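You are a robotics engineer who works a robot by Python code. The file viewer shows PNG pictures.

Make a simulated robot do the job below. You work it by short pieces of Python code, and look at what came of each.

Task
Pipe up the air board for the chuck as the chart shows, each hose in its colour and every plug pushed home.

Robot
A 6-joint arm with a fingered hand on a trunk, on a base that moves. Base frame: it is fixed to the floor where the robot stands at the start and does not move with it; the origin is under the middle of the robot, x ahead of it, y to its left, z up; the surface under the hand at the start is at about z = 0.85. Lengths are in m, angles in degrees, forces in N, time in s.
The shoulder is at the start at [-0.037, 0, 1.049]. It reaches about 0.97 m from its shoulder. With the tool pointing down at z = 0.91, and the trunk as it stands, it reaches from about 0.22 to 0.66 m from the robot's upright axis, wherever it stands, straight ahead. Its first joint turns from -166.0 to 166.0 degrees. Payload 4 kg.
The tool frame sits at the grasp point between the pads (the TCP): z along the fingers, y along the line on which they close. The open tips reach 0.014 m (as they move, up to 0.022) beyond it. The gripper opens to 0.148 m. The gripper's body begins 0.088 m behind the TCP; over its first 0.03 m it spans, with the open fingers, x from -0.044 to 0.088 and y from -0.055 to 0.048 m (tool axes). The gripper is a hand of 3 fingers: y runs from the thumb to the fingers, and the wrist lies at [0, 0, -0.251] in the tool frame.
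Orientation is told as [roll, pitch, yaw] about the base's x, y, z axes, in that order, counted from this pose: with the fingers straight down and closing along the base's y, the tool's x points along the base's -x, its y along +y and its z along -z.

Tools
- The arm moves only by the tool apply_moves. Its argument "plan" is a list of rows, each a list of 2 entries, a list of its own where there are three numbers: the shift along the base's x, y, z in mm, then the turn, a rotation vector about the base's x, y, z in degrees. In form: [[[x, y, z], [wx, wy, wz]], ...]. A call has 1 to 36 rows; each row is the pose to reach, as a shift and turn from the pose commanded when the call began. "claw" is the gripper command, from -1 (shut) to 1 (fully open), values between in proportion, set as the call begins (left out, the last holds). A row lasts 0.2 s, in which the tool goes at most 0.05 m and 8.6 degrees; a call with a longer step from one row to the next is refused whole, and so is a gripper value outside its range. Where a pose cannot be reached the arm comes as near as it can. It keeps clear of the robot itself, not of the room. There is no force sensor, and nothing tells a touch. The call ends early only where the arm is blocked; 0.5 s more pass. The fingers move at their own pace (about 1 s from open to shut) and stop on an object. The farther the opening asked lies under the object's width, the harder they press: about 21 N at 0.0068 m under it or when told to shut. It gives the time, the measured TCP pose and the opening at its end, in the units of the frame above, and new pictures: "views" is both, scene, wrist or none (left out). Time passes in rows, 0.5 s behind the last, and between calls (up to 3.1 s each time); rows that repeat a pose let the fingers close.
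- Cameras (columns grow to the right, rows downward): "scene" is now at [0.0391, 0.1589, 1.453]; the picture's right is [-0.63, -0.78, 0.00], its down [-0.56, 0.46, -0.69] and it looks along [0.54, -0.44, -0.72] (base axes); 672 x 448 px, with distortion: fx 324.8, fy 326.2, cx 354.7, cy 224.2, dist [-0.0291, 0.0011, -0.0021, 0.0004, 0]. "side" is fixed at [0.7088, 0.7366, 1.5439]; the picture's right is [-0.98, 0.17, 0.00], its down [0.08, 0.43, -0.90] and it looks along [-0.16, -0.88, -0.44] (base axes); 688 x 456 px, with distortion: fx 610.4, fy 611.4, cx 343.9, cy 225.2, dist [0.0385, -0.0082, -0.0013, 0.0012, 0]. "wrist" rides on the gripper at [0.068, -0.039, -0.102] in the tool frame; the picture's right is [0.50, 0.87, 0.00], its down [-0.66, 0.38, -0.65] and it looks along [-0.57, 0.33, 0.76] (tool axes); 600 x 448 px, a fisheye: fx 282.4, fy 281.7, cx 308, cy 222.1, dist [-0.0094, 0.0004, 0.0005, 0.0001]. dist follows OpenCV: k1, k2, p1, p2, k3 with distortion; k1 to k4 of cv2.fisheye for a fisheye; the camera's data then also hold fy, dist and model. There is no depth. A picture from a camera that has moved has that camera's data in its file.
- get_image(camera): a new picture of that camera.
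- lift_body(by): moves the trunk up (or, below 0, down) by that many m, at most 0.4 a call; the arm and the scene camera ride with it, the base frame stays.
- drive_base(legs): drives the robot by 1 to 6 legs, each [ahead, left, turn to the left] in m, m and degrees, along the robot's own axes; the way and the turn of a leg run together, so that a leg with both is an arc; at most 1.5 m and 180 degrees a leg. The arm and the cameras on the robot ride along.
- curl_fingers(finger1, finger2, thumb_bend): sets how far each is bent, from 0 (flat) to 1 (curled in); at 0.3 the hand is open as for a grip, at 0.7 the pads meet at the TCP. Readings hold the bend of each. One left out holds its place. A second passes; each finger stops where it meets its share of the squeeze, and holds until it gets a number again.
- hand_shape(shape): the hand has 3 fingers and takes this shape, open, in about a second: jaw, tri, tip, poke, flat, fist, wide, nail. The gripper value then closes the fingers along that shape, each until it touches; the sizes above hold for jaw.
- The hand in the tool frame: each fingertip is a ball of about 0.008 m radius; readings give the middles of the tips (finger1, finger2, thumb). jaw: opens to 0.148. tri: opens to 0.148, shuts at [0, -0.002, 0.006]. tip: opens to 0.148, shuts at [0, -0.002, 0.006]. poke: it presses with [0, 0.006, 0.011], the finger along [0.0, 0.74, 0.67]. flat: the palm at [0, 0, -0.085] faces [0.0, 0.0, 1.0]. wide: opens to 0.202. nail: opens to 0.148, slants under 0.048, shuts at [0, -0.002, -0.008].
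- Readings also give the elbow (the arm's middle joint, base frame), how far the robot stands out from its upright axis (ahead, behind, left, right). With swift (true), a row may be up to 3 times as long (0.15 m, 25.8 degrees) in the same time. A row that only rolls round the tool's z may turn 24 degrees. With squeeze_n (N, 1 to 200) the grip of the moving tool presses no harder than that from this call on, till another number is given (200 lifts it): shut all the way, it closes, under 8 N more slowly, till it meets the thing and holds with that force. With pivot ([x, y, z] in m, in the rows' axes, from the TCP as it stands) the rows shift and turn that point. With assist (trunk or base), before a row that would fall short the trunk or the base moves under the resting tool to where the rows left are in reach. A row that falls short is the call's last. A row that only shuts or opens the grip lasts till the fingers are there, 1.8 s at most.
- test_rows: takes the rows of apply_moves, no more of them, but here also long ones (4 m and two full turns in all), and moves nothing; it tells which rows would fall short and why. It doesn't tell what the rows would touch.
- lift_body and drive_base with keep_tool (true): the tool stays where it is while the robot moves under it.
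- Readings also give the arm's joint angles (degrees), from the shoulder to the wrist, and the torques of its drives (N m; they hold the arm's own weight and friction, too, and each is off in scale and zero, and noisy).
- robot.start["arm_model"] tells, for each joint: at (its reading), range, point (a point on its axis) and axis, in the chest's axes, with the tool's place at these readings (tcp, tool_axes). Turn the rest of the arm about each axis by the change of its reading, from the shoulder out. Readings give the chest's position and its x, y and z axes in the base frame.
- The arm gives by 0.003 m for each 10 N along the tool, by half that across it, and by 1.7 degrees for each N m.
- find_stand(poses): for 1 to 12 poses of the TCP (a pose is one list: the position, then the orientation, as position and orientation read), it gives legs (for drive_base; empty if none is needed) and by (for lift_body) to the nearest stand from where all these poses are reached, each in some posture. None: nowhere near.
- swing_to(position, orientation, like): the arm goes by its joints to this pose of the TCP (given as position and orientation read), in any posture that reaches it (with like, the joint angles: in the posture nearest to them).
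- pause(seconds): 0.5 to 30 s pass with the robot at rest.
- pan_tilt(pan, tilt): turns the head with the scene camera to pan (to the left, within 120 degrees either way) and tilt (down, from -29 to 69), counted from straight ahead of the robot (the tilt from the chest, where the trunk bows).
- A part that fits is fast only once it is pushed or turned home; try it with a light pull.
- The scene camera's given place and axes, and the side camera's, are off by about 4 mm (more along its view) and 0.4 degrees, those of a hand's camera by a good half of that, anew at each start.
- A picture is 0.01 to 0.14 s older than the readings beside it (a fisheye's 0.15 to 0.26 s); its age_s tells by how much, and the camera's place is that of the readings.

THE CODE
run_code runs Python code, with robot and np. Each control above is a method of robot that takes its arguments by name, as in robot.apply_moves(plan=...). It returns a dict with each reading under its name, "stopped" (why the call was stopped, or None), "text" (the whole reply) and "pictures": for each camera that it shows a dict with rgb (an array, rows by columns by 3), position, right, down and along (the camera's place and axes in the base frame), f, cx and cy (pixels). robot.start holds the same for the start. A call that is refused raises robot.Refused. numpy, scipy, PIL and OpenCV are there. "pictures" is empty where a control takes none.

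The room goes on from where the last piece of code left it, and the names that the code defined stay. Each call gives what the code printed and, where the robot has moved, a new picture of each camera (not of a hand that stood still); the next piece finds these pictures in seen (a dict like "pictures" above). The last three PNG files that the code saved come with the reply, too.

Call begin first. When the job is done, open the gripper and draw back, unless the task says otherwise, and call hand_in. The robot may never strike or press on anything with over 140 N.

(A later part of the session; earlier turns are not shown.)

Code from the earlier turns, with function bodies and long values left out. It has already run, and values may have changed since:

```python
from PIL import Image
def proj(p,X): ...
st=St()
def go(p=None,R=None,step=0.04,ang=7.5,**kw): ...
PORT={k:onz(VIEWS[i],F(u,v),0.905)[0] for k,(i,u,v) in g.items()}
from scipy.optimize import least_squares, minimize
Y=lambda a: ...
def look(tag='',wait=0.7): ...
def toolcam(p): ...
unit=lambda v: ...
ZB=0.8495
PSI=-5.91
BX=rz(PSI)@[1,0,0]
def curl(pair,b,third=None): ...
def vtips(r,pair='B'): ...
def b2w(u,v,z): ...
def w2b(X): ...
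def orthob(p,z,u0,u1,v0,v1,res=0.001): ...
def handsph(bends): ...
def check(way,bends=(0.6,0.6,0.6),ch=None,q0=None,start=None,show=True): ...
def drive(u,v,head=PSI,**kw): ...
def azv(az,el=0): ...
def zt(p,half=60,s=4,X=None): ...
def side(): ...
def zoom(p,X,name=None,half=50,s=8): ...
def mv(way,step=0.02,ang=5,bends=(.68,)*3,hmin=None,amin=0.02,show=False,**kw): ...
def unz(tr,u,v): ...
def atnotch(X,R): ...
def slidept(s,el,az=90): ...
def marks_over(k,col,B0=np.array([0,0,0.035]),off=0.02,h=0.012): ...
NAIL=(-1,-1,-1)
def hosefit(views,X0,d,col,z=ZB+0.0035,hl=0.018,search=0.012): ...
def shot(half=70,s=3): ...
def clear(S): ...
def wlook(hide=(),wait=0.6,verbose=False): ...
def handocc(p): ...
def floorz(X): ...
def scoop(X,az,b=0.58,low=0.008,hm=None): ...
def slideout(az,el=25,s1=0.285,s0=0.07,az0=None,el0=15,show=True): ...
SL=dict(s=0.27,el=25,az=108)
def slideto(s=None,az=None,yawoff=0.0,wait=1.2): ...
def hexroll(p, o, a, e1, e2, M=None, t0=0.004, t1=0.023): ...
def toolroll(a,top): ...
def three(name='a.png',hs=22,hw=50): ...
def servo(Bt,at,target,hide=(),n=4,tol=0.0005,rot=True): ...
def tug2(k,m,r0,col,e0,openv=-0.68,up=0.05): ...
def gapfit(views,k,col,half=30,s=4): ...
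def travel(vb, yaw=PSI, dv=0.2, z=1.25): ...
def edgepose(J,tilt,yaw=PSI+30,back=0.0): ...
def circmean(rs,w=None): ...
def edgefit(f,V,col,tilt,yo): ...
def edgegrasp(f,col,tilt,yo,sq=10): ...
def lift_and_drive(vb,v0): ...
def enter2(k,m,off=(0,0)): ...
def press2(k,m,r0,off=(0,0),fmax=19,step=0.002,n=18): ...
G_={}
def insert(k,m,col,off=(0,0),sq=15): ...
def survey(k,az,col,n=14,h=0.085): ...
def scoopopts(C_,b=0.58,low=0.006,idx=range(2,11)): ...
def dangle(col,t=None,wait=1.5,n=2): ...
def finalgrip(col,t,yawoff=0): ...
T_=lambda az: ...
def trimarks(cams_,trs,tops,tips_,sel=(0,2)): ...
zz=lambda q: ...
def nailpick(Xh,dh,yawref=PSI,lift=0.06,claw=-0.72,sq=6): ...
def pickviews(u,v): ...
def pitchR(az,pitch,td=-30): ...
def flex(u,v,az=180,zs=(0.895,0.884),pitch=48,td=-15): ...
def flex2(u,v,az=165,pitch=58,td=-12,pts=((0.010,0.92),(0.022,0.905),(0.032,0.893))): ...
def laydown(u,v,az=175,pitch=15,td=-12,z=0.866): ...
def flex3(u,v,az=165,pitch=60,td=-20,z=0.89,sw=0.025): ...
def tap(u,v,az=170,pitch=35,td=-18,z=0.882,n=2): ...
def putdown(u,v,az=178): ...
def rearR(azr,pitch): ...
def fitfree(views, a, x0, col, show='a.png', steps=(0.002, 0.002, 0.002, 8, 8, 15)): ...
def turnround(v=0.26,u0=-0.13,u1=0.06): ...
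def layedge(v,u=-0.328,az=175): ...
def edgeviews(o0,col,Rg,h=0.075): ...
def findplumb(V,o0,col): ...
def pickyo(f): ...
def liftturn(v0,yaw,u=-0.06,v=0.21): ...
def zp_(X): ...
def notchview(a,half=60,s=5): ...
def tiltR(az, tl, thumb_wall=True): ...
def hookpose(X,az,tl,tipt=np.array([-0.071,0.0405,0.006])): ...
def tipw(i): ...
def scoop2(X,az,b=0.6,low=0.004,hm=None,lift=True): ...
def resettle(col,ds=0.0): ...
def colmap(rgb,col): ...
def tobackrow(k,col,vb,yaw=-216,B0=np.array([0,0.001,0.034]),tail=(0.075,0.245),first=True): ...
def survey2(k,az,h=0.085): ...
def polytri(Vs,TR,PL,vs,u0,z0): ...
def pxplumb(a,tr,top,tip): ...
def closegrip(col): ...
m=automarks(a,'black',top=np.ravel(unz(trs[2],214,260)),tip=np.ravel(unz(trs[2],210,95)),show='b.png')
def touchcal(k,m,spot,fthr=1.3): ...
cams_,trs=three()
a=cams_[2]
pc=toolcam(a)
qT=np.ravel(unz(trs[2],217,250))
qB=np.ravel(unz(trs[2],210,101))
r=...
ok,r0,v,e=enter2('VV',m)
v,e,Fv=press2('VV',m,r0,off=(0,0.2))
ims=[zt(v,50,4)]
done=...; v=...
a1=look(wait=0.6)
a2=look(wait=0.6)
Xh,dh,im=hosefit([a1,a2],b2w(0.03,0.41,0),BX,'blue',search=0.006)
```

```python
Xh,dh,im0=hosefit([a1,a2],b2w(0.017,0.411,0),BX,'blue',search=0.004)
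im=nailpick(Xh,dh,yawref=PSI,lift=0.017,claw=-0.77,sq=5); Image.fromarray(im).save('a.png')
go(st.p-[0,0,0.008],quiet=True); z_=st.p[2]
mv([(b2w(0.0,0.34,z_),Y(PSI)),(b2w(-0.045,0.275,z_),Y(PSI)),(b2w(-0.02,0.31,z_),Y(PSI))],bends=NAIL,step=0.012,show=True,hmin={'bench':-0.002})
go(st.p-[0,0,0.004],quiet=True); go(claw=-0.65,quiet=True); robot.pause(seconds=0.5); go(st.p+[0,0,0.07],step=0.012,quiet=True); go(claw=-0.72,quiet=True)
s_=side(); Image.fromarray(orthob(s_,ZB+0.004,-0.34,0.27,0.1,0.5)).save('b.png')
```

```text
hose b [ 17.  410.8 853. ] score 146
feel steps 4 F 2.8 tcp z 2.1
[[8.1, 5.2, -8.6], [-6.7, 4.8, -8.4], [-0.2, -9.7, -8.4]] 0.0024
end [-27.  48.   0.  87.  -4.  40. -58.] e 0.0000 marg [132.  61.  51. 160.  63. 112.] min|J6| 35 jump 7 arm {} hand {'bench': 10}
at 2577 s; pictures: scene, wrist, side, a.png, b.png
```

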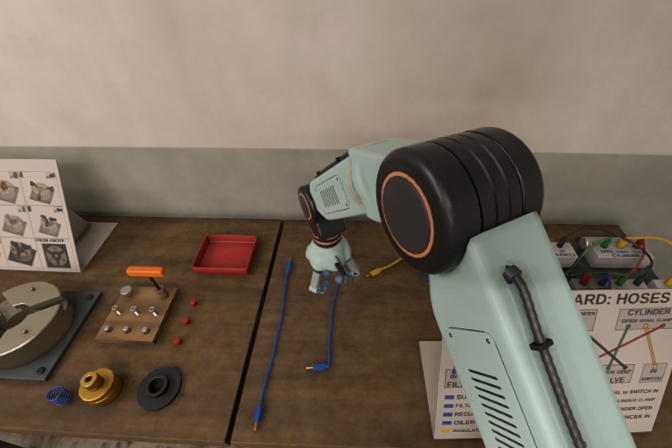

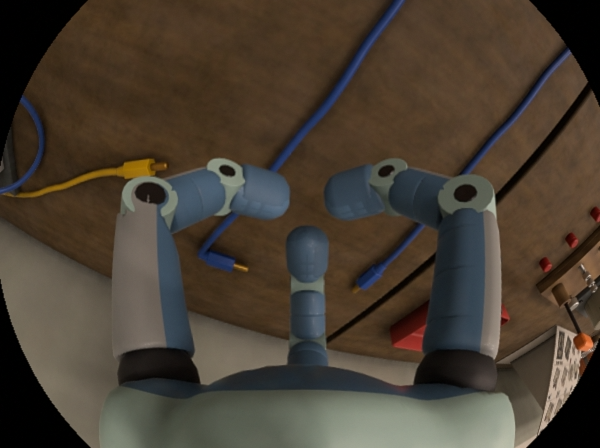

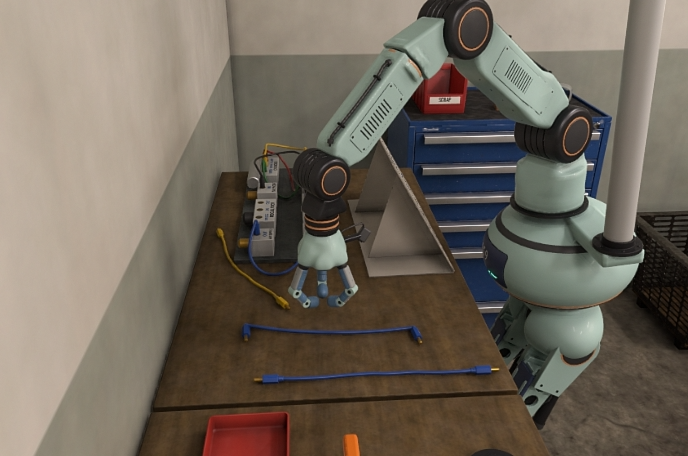

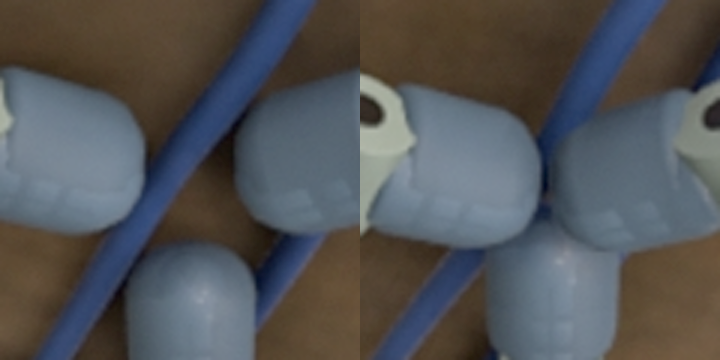

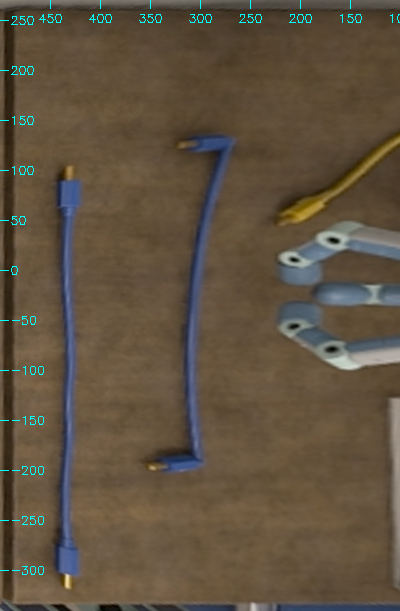

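```python
mv([(b2w(-0.12,0.32,0.95),Y(PSI))],bends=NAIL,step=0.03); a1=look(wait=0.6)
mv([(b2w(-0.125,0.31,0.91),Y(PSI))],bends=NAIL); a2=look(wait=0.6)
Xh,dh,im0=hosefit([a1,a2],b2w(-0.141,0.311,0),BX,'blue',search=0.01)
Image.fromarray(np.hstack([orthob(p,ZB+0.004,-0.26,-0.04,0.22,0.42,res=0.0005) for p in (a1,a2)])).save('b.png')
im=nailpick(Xh,dh,yawref=PSI,lift=0.06); Image.fromarray(im).save('c.png')
drive(-0.505,-0.02,keep_tool=True)
layedge(0.32)
o0=b2w(-0.378,0.32,0.806)
V=edgeviews(o0,'blue',Y(PSI+30)); f=findplumb(V,o0,'blue'); f=edgefit(f,V,'blue',8,30); print(pickyo(f))
```

```text
hose b [-141.   308.2  853. ] score 146
feel steps 6 F 3.4 tcp z 0.6
[[10.8, 6.1, -6.8], [-8.9, 6.3, -6.9], [-0.1, -10.2, -6.6]] 0.003
base [-0.5057 -0.0199] -4.2 tcp [-0.1418  0.3112  0.9073] [-39.8, 35.6, 0.0, 104.0, -6.3, 36.2, -47.1]
end [-59.  32.   0. 126. -15.  19. -10.] e 0.0000 marg [104.  85.  20. 149.  81. 129.] min|J6| 19 jump 5 arm {} hand {'bench': 20}
plumb o b [-375.3  327.7  802.7] roll 30 tilt [] score 1170
plumb o b [-375.2  327.8  802.4] roll 24 tilt [] score 2004
rolls [(32, 0.24564257456138994), (32, 0.21012346458159914), (32, 0.1995088457367488)]
flat az 32 -> yaw offset 2
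tilt 26 yo 2 clear 4
(26, np.float64(2.0))
at 2622 s; pictures: scene, wrist, side, b.png, c.png, a.png
```

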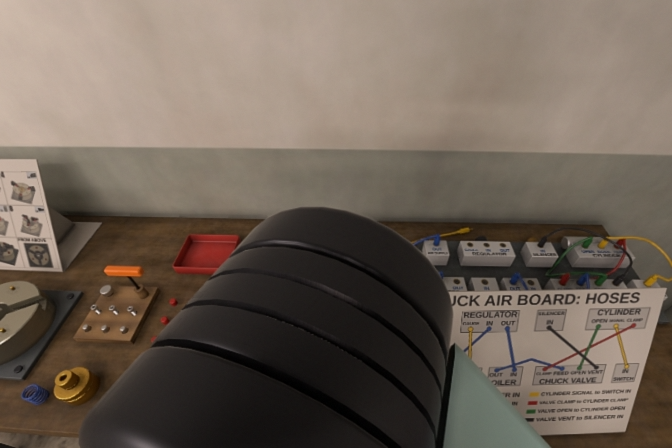

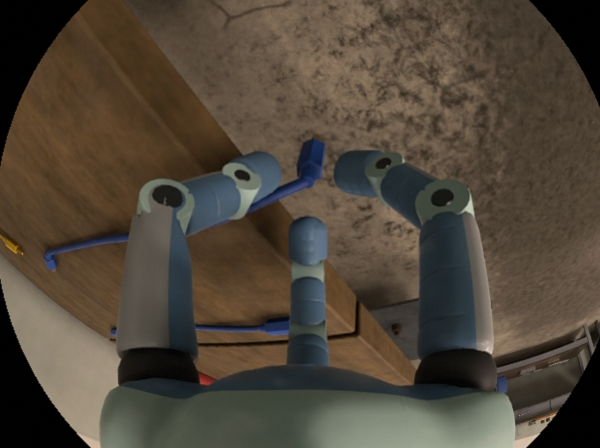

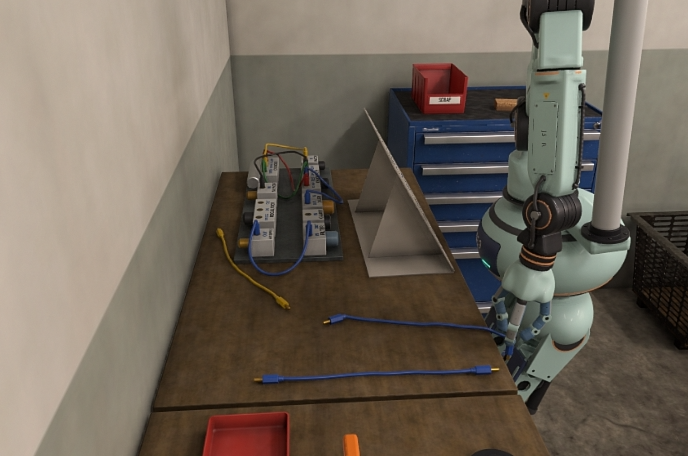

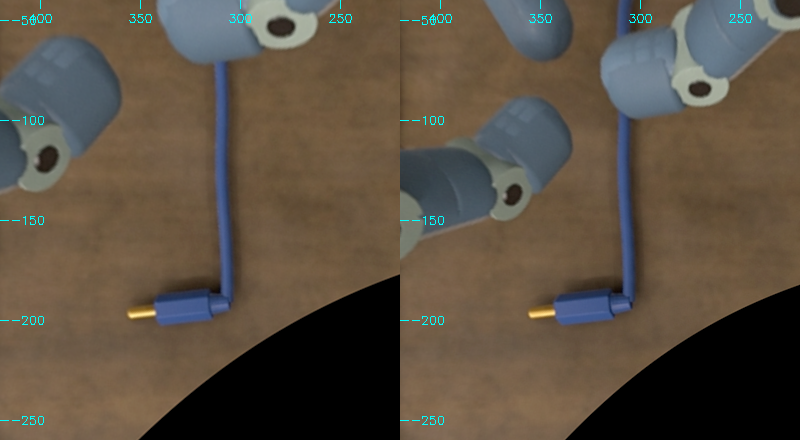

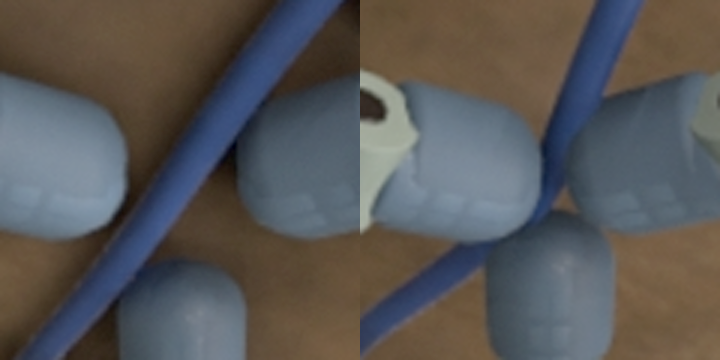

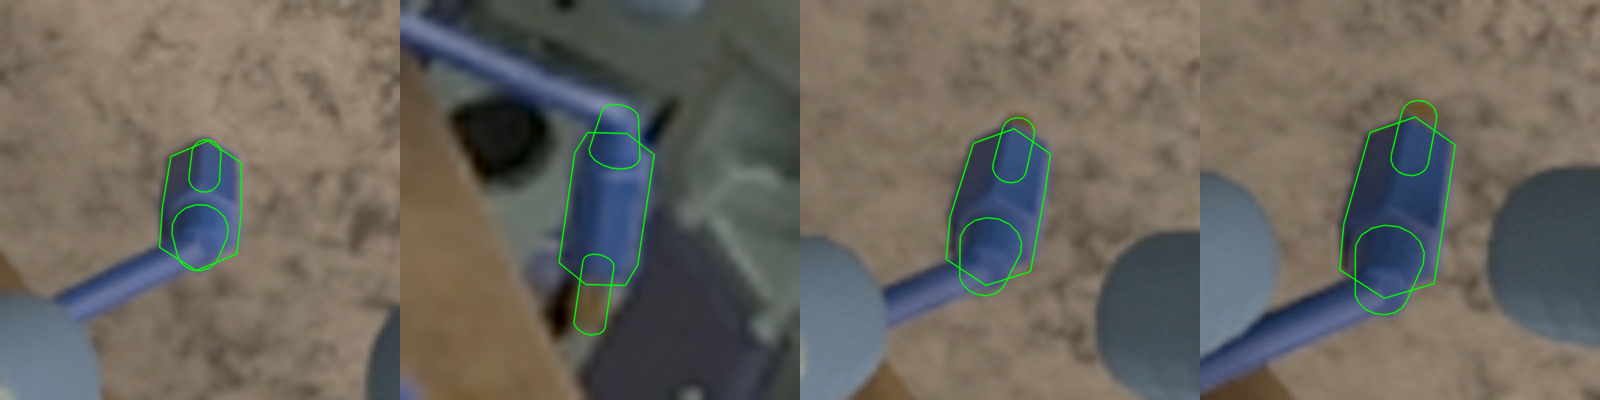

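```python
def clr(f,tl,y):
    p_,R_=edgepose(f['o']+[0,0,0.0335],tl,PSI+y); H=handsph((.62,)*3); return round(clear(np.c_[H[:,:3]@R_.T+p_,H[:,3]])['bench']*1000,1)
for y in (2,6,10,14,54,62): print(y,[clr(f,tl,y) for tl in (6,10,14,18)])
```

```text
2 [np.float64(-2.2), np.float64(-1.5), np.float64(-0.5), np.float64(1.0)]
6 [np.float64(-1.7), np.float64(-0.0), np.float64(0.9), np.float64(2.3)]
10 [np.float64(-0.8), np.float64(1.6), np.float64(2.5), np.float64(3.7)]
14 [np.float64(0.6), np.float64(3.0), np.float64(4.2), np.float64(5.3)]
54 [np.float64(-1.7), np.float64(-0.0), np.float64(0.9), np.float64(2.3)]
62 [np.float64(-3.6), np.float64(-2.8), np.float64(-1.7), np.float64(-0.0)]
at 2622 s; pictures: none, as the robot has not moved
```

```python
tl,yo=13,10
go(claw=-0.67,quiet=True)
mv([edgepose(f['o']+[0,0,.0335],tl,PSI+yo,.035)],bends=(.62,)*3,step=0.012,ang=5)
m=edgegrasp(f,'blue',tl,yo)
```

```text
end [-73.  40.   0. 131. -79.  18.  52.] e 0.0000 marg [ 91.  78.  16.  85.  97. 120.] min|J6| 18 jump 0 arm {} hand {'bench': 2}
[[11.0, 7.3, 5.7], [-11.3, 5.7, 5.8], [0.0, -12.4, 6.1]] 0.0086
[[11.1, 5.8, 5.7], [-9.9, 5.7, 5.0], [0.4, -11.2, 5.4]] 0.0082
top [  0.8   0.6 -16.6] tip [ 1.1  1.4 33.4] tilt x,y [0.3 0.9] res [ 0.   0.7  1.3 -0. ]
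   px [308.5 227.7] [309.7 167.3] scores 0.91 0.65
at 2635 s; pictures: scene, wrist, side, a.png
```

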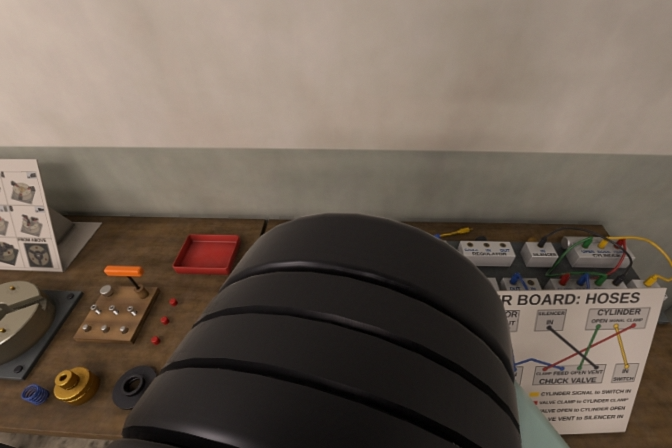

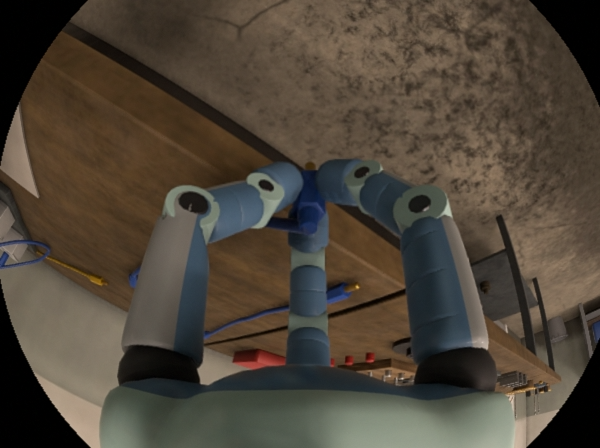

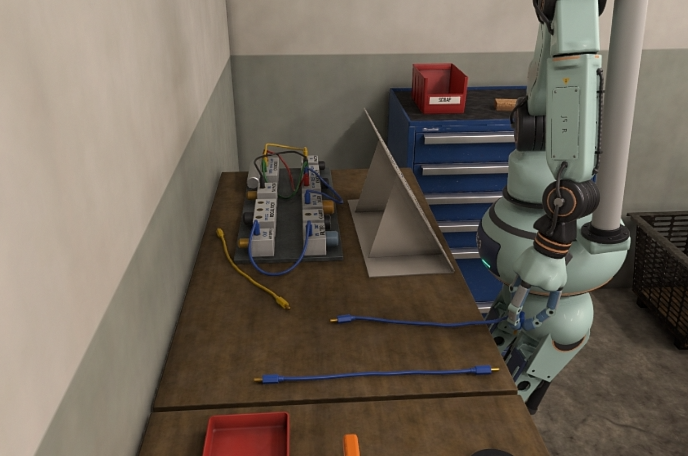

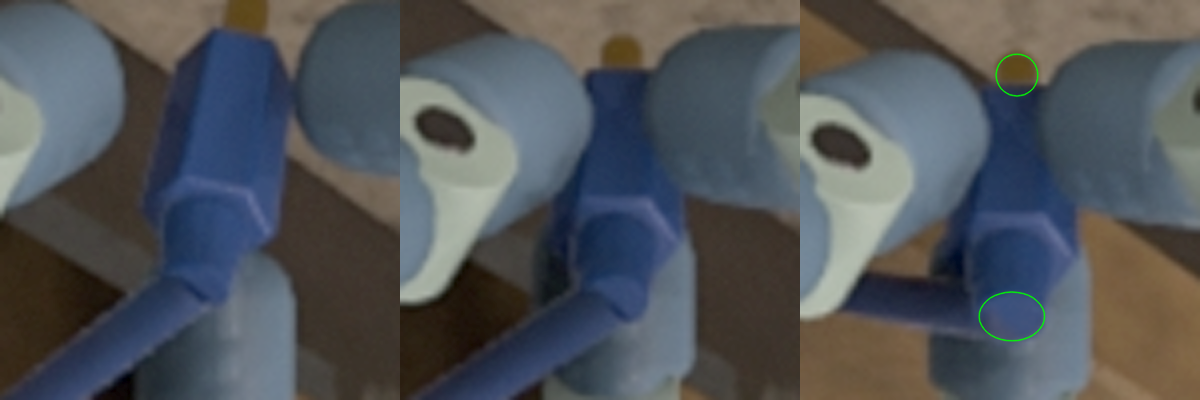

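```python
def tobackrow2(k,col,vb,v0,land,yaw=-216,B0=np.array([0,0.001,0.034])):
    b=w2b(np.r_[st.r['robot x, y, heading'][:2],0]); pv=w2b(PORT[k])[1]; Rc=Y(yaw)
    mv([(b2w(-0.30,v0,0.98),Y(PSI+20)),(b2w(-0.16,v0,1.15),Y(PSI+15)),(b2w(-0.08,0.24,1.27),Y(PSI)),(b2w(-0.06,b[1]+0.25,1.32),Y(PSI))],step=0.02,ang=5); drive(-0.505,vb)
    g=azv(yaw-30); L=b2w(land[0],land[1],0)-0.036*g; ul,vl,_=w2b(L); P=w2b(st.p)
    mv([(b2w(P[0]+(ul-P[0])*t,P[1]+(vl-P[1])*t,1.32),Y(PSI+(yaw-PSI)*t)) for t in (1/3,2/3,1)],step=0.02,ang=6,show=True); robot.pause(seconds=1.0)
    mv([(b2w(ul,vl,1.215),Rc)],step=0.01,show=True); robot.pause(seconds=0.8); Image.fromarray(side()['rgb']).save('c.png')
    mv([(b2w(ul+(0.12-ul)*t,vl+(pv-vl)*t,z),Rc) for t,z in ((0.2,1.17),(0.55,1.11),(0.85,1.04))]+[(b2w(0.115,pv,0.985),Rc)],step=0.012,show=True)
    m=marks_over(k,col,B0=B0); Image.fromarray(m['im']).save('b.png'); return m
m=tobackrow2('RO','blue',-0.14,0.32,(-0.082,0.05))
cams_,trs=three()
```

```text
base [-0.5031 -0.1425] -4.4 tcp [-0.0609  0.108   1.321 ] [-29.2, 19.5, 0.0, 56.0, -2.7, 99.6, -59.9]
end [-20.  11.   0.  68.  -2.  96. 141.] e 0.0000 marg [135.  95.  54. 161.  15.  31.] min|J6| 96 jump 6 arm {} hand {}
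end [-19.  10.   0.  86.  -2.  78. 141.] e 0.0000 marg [144.  94.  61. 162.  24.  31.] min|J6| 78 jump 5 arm {} hand {}
end [  6.  45.   0.  67.   1.  63. 115.] e 0.0000 marg [147.  73.  60. 162.  39.  33.] min|J6| 63 jump 3 arm {} hand {}
top [  1.6   1.2 -16.8] tip [ 0.3  1.6 33.2] tilt x,y [-1.5  0.4] res [-0.   1.   1.6  0. ]
   px [310.6 227.2] [309.2 168.6] scores 0.67 0.63
at 2667 s; pictures: scene, wrist, side, c.png, b.png, a.png
```

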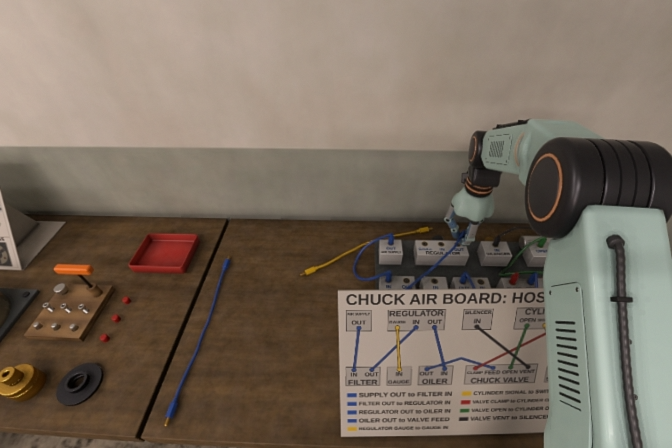

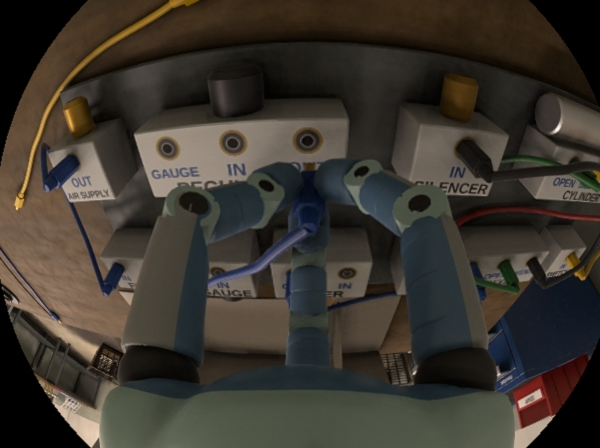

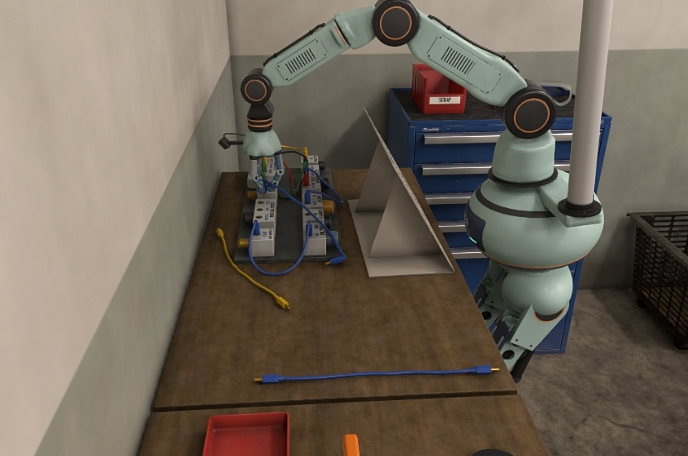

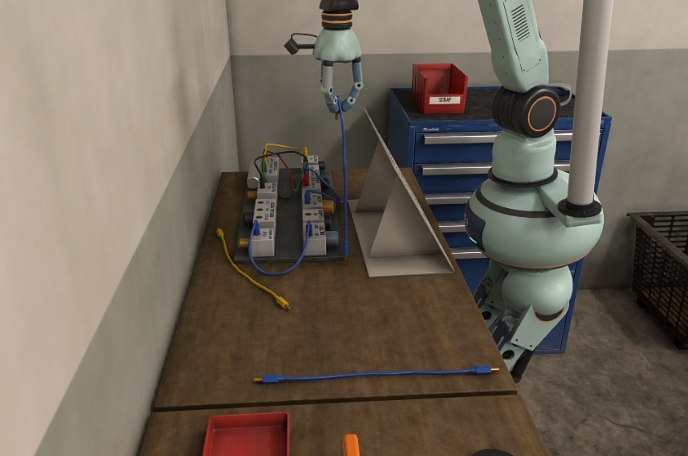

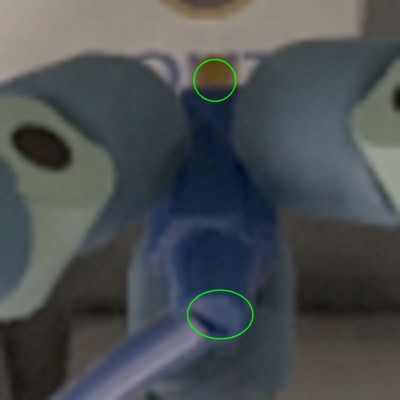

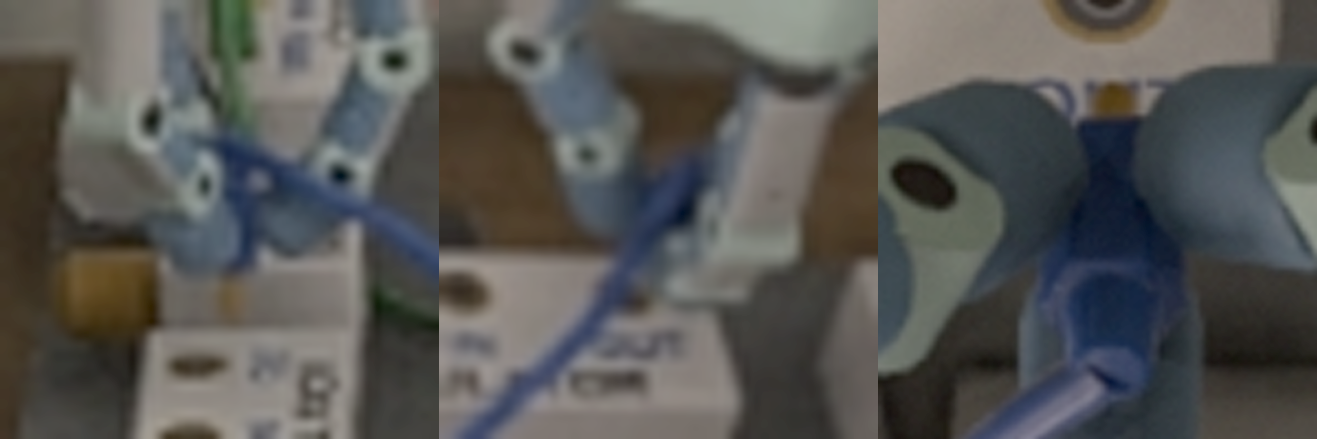

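```python
ok=insert('RO',m,'blue')
if ok:
    Image.open('a.png').save('b.png')
    go(st.p+[0,0,0.02],quiet=True)
    C_=survey('RO',130,'blue',n=16); scoopopts(C_,b=0.6,low=0.004,idx=range(5,16))
```

```text
servo [[-10.8, -1.1, 14.3], [0.5, 1.1, 4.5], [0.5, 0.1, 4.5], [0.5, 0.1, 4.5]] tilt [-0.2  0.4]
enter [([-0.5, 0.8, -0.3], 0.9), ([-0.6, 0.6, -1.7], 0.7), ([-0.7, 0.3, -2.2], 1.7), ([-0.0, -0.3, -3.4], 3.2)]
press [(-4.7, 4.8), (-7.3, 3.5), (-8.3, 5.3), (-9.2, 7.5), (-9.9, 9.6), (-10.8, 11.9), (-13.6, 10.2), (-15.1, 11.7), (-15.3, 14.5), (-16.0, 17.8), (-16.2, 20.3)] xy [ 0.3 -0.7] open 0.0089
tug [(-15.8, 9.0), (-15.7, 6.1), (-15.4, 4.5), (-14.8, 1.3), (-14.4, -1.3), (-14.4, -3.2), (-16.0, 18.0)] HELD
RO done
trace [(120, -191, 939), (105, -178, 938), (92, -163, 939), (79, -148, 940), (65, -134, 939), (50, -120, 935), (37, -106, 932), (24, -91, 929), (10, -77, 926)] score 0.77
5 [  86. -155.  940.] az 132 {'blocks': 12}
6 [  79. -148.  940.] az 133 {'blocks': 12}
7 [  72. -141.  940.] az 135 {'blocks': 12}
8 [  65. -134.  939.] az 136 {'blocks': 11}
9 [  58. -127.  937.] az 137 {'blocks': 10}
10 [  50. -120.  935.] az 134 {'blocks': 8, 'plugs': 26}
11 [  44. -113.  933.] az 132 {'blocks': 6, 'plugs': 23}
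12 [  37. -106.  932.] az 132 {'blocks': 4, 'plugs': 24}
13 [ 31. -98. 930.] az 131 {'blocks': 3, 'plugs': 26}
14 [ 24. -91. 929.] az 132 {'blocks': 1, 'plugs': 26}
15 [ 18. -84. 928.] az 135 {'blocks': 0}
at 2707 s; pictures: scene, wrist, side, b.png, a.png
```

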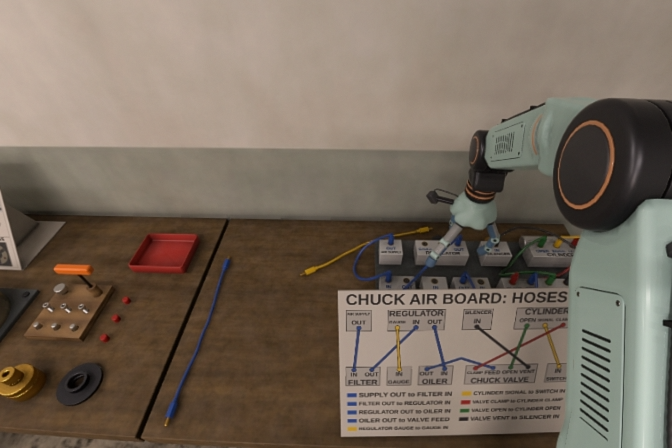

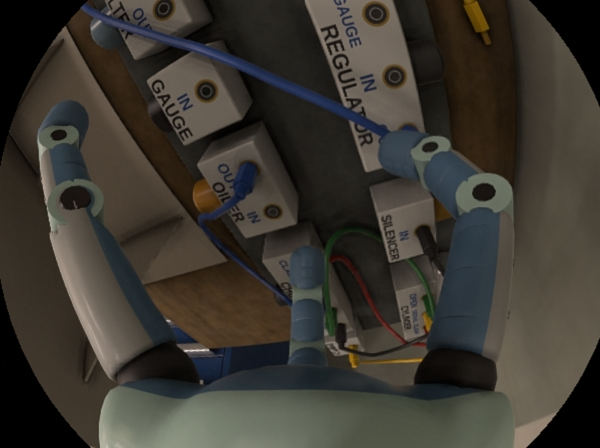

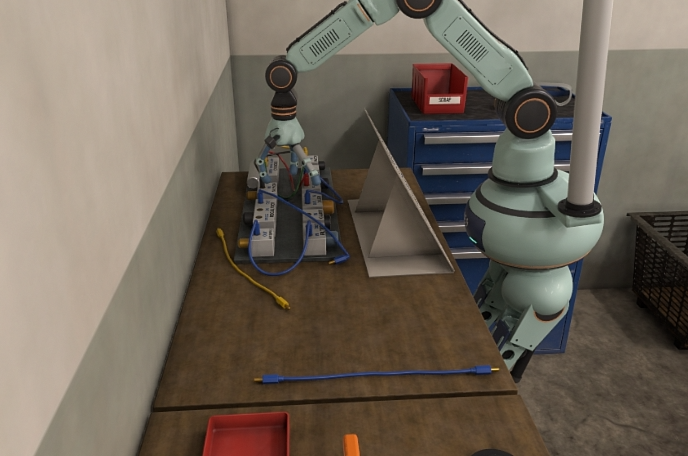

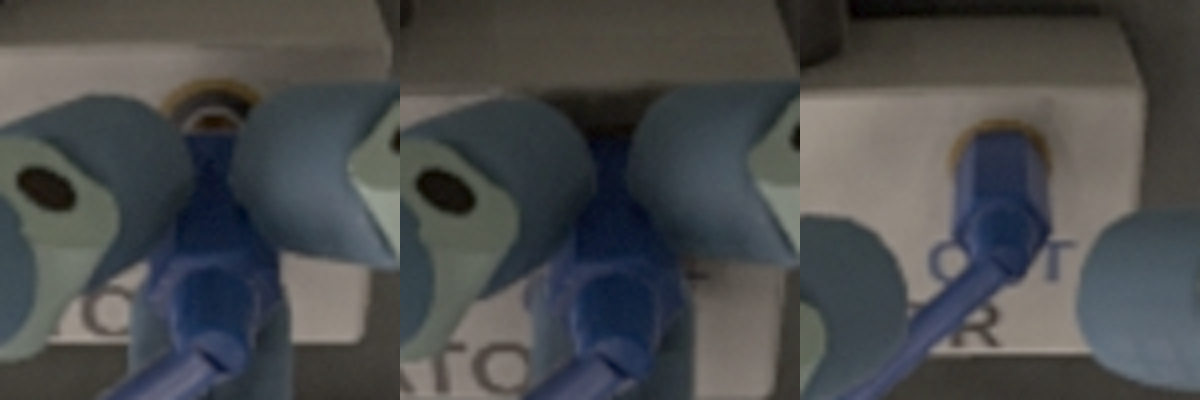

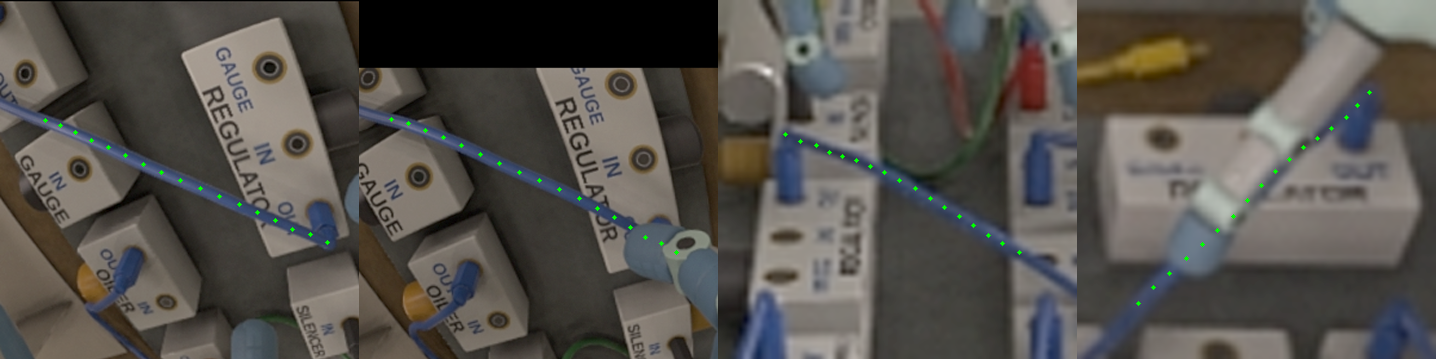

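```python
ok=scoop2(C_[8],134,low=0.006)
if ok:
    Image.open('a.png').save('b.png')
    J1=PORT['RO']+[0,0,0.0345]
    slideout(115,30,0.275,s0=0.095,az0=133,el0=14); SL.update(s=0.275,el=30,az=115)
    slideto(0.286,wait=0.5)
    t,ro=dangle('blue',[0,-0.028,-0.016])
```

```text
end [ 0. 41.  0. 86.  0. 48. 47.] e 0.0000 marg [164.  77.  61. 164.  64. 125.] min|J6| 48 jump 3 arm {} hand {'blocks': 9, 'plugs': 35}
[0.7, 0.7, 0.0] [[7.5, 3.8, 4.5], [-7.6, 4.4, 4.7], [0.0, -111.5, -15.1]]
closed
end [-17.  28.   0.  83.  -2.  64.  84.] e 0.0000 marg [147.  81.  58. 162.  51.  88.] min|J6| 50 jump 5 arm {} hand {'blocks': 39, 'plugs': 36}
top in tool [ -1.  -28.4 -19.2] roll 44 score 1458
  flats at 40 q 0.33
top in tool [ -0.9 -28.3 -19.2] roll 44 score 1479
  flats at 40 q 0.29
at 2726 s; pictures: scene, wrist, side, b.png, a.png
```

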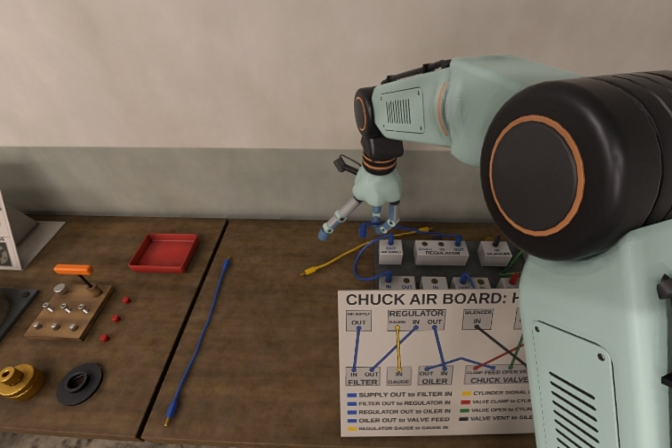

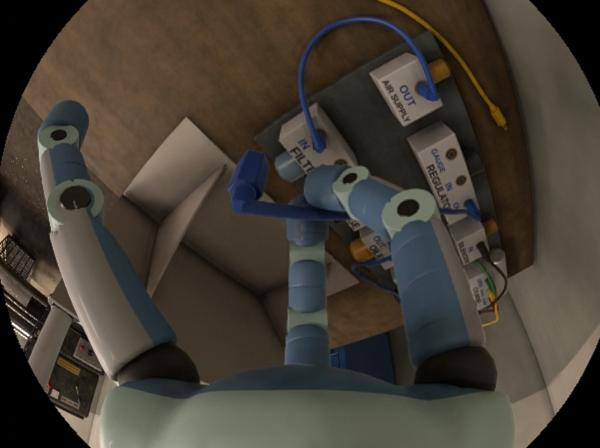

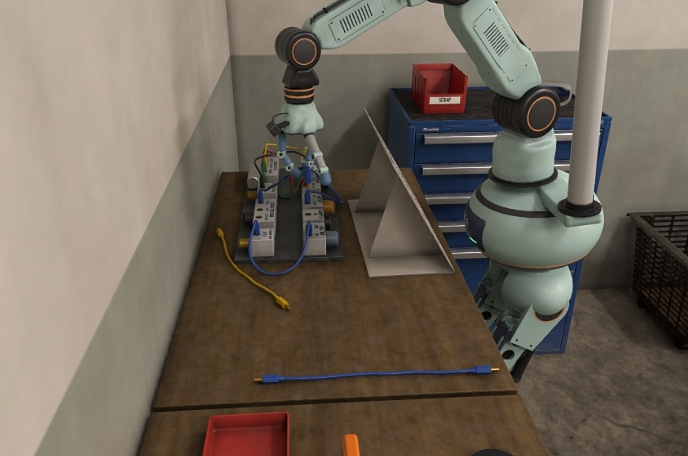

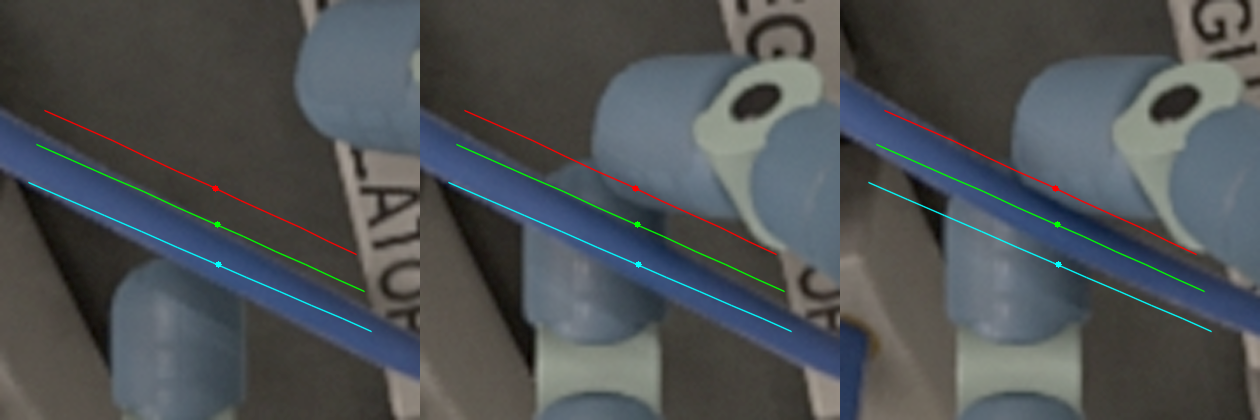

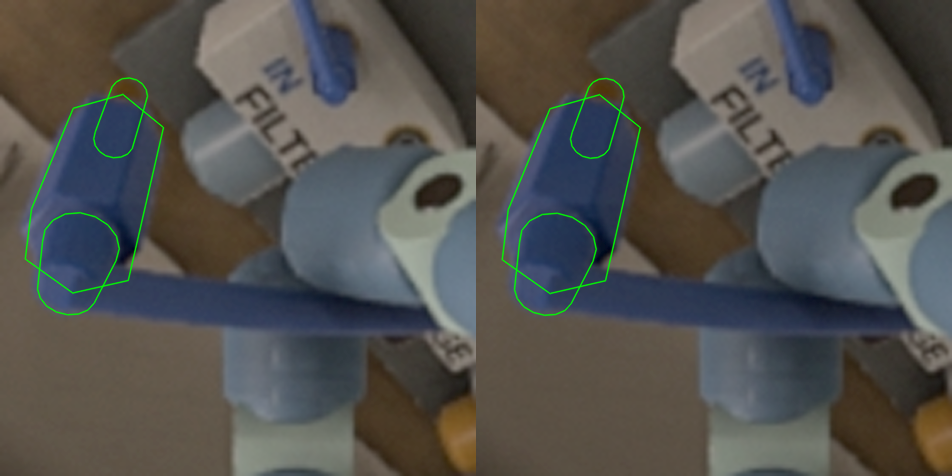

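```python
curl('A',None,0.4)
R_=T_(135); c=check([(atnotch(slidept(0.305,30,135),R_),R_)],bends=(.7,.7,.3))
slideto(0.292,az=135,wait=0.5); slideto(0.297,wait=0.5)
t,ro=dangle('blue',[0,-0.018,-0.016]); print(vtips(st.r,'A').tolist())
```

```text
end [-17.  14.   0. 103.  -2.  57.  64.] e 0.0000 marg [146.  94.  44. 162.  53.  92.] min|J6| 57 jump 5 arm {} hand {'chart': 30}
top in tool [ -1.  -17.3 -16.5] roll 52 score 1499
  flats at 4 q 0.26
top in tool [ -1.  -17.4 -16.5] roll 52 score 1495
  flats at 4 q 0.27
[[6.1, 4.2, 4.5], [-6.7, 3.8, 5.9], [0.4, -64.1, 6.3]]
at 2740 s; pictures: scene, wrist, side, a.png
```

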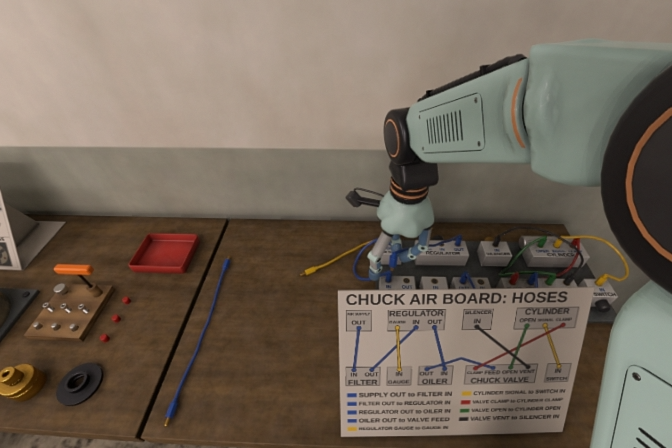

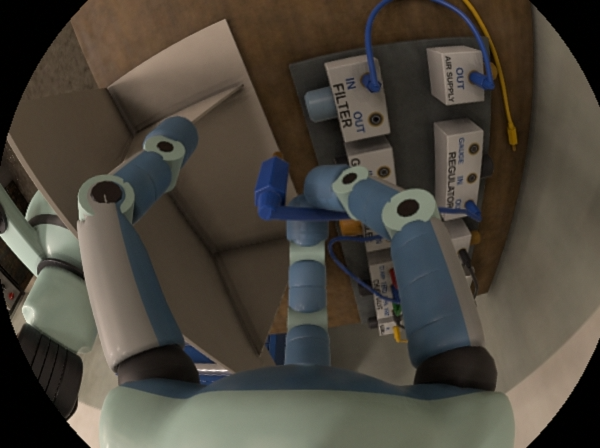

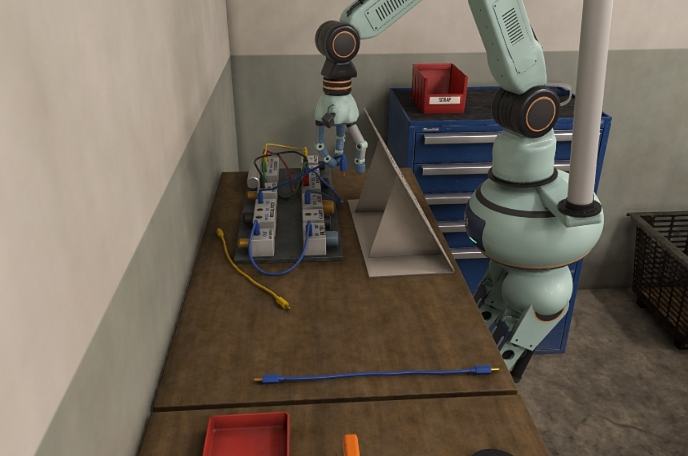

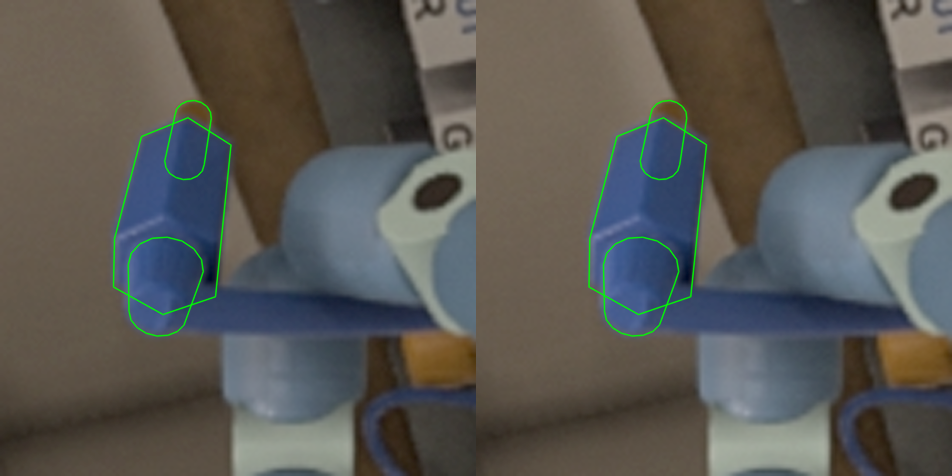

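```python
m=finalgrip('blue',t)
print(m and (m['ok'],m['A'].round(4),m['B'].round(4),m['a'].round(3)))
```

```text
top in tool [ -0.6  -9.4 -13.4] roll 58 score 1032
(0, 0.4760310331706511) {'s': np.float64(0.30286914320110303), 'el': 30, 'az': 135}
[[6.5, 4.3, 5.2], [-6.6, 5.2, 4.9], [-0.5, -17.1, 8.9]]
[[6.0, 5.6, 4.6], [-5.9, 7.9, 5.0], [0.5, -15.5, 7.9]] 0.003
top [ -1.1  -5.  -14.1] tip [-1.1  1.3 35.5] tilt x,y [0.  7.2] res [-0.  -0.  -0.1  0. ]
   px [294.3 221.7] [307.6 168.2] scores 1.03 0.28
(np.False_, array([-0.0011, -0.005 , -0.0141]), array([-0.0011,  0.0013,  0.0355]), array([0.001, 0.126, 0.992]))
at 2751 s; pictures: scene, wrist, side, a.png
```

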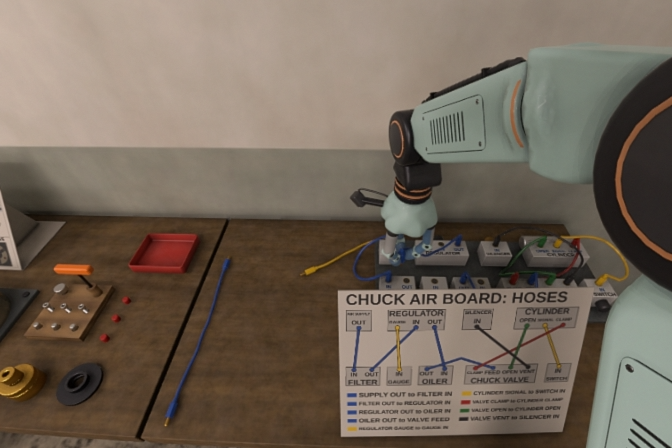

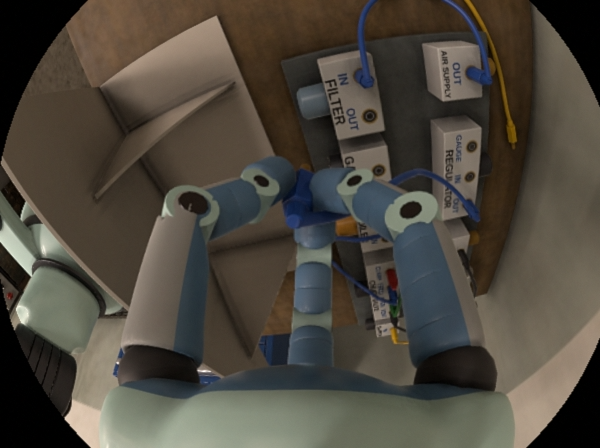

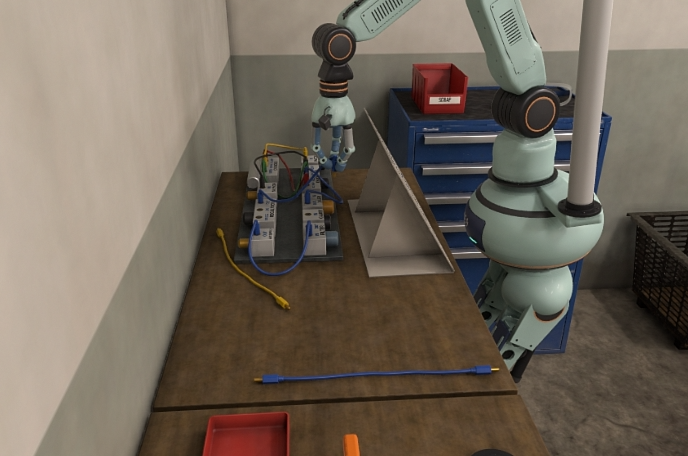

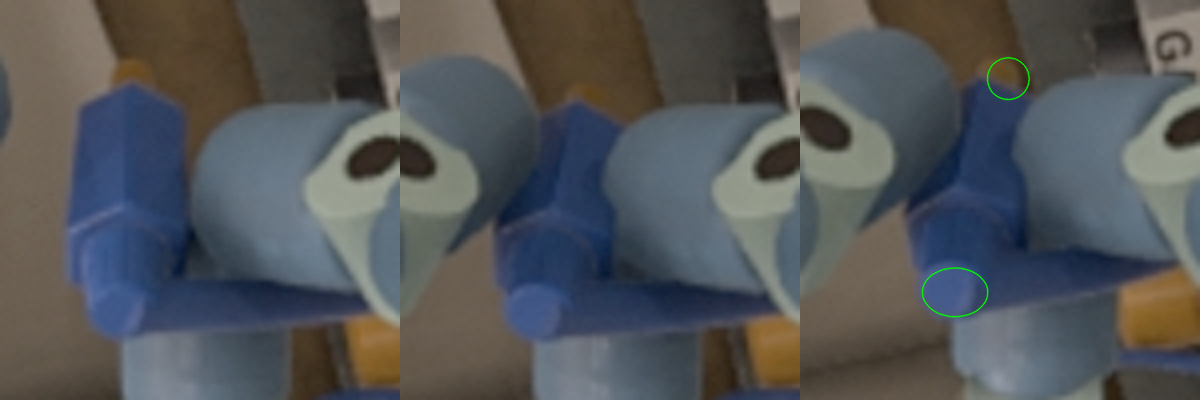

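```python
way=[(b2w(-0.04,-0.06,1.14),T_(130)),(b2w(-0.01,-0.15,1.185),T_(122)),(b2w(0.0,-0.24,1.185),T_(115)),(b2w(0.0,-0.275,1.13),T_(112)),(b2w(-0.005,-0.255,1.06),T_(115)),(b2w(-0.012,-0.228,1.01),T_(120))]
mv(way,step=0.012,ang=5,show=True); a=look(wait=1.0); print(st.r['opening'],vtips(st.r,'A').tolist())
cams_,trs=three()
```

```text
end [11. 26.  0. 99.  1. 50. 49.] e 0.0000 marg [147.  92.  47. 162.  39. 110.] min|J6| 50 jump 4 arm {} hand {}
0.0029 [[6.0, 5.6, 4.6], [-5.9, 7.9, 5.0], [0.5, -15.5, 7.9]]
at 2763 s; pictures: scene, wrist, side, a.png
```

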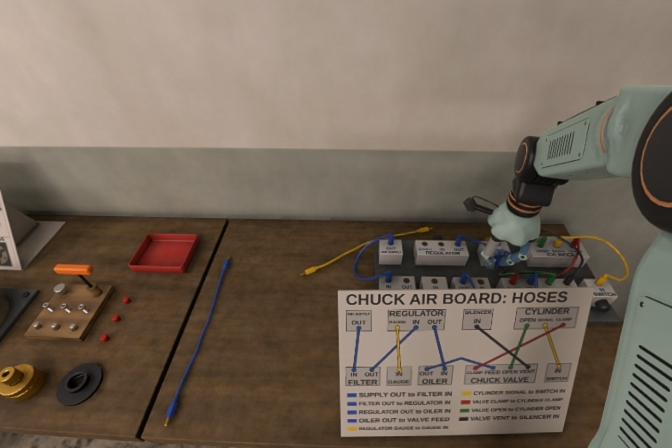

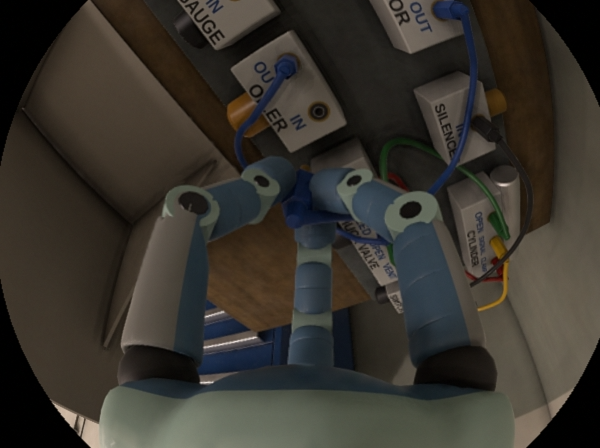

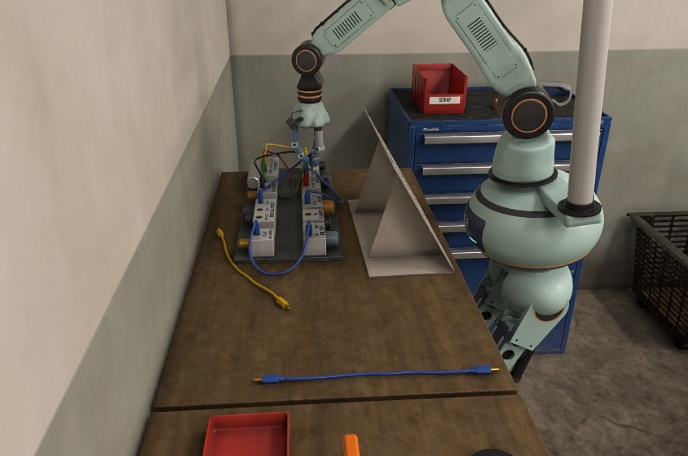

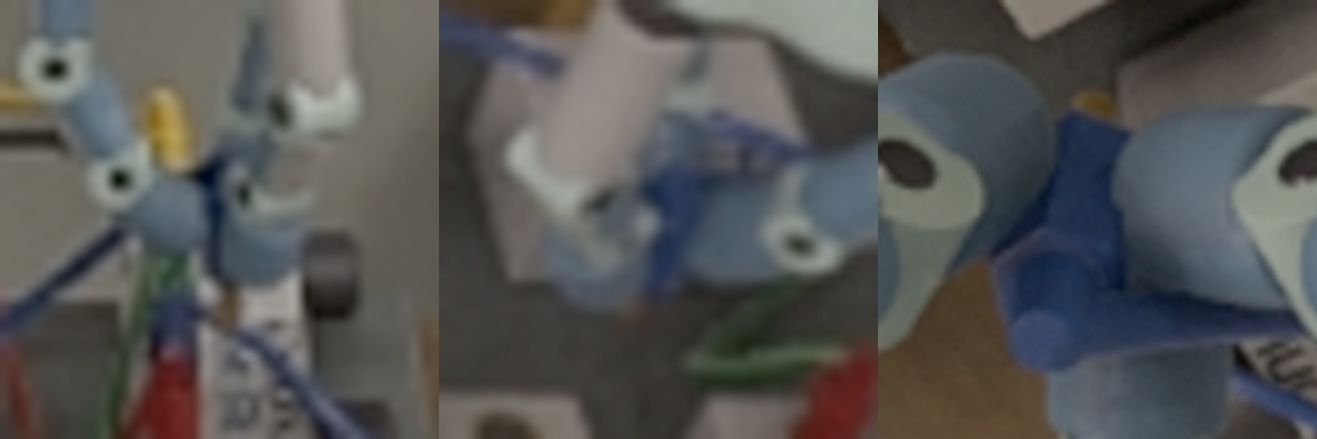

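```python
m=marks_over('OI','blue',B0=np.array([-0.001,0.0005,0.0355])); Image.fromarray(m['im']).save('b.png')
cams_,trs=three()
```

```text
top [  0.2  -5.4 -15.3] tip [-3.5 -0.  34.3] tilt x,y [-4.2  6.1] res [-0.  -0.5 -1.3  0.1]
   px [295.  221.1] [303.4 171.4] scores 0.84 0.33
at 2767 s; pictures: scene, wrist, side, b.png, a.png
```

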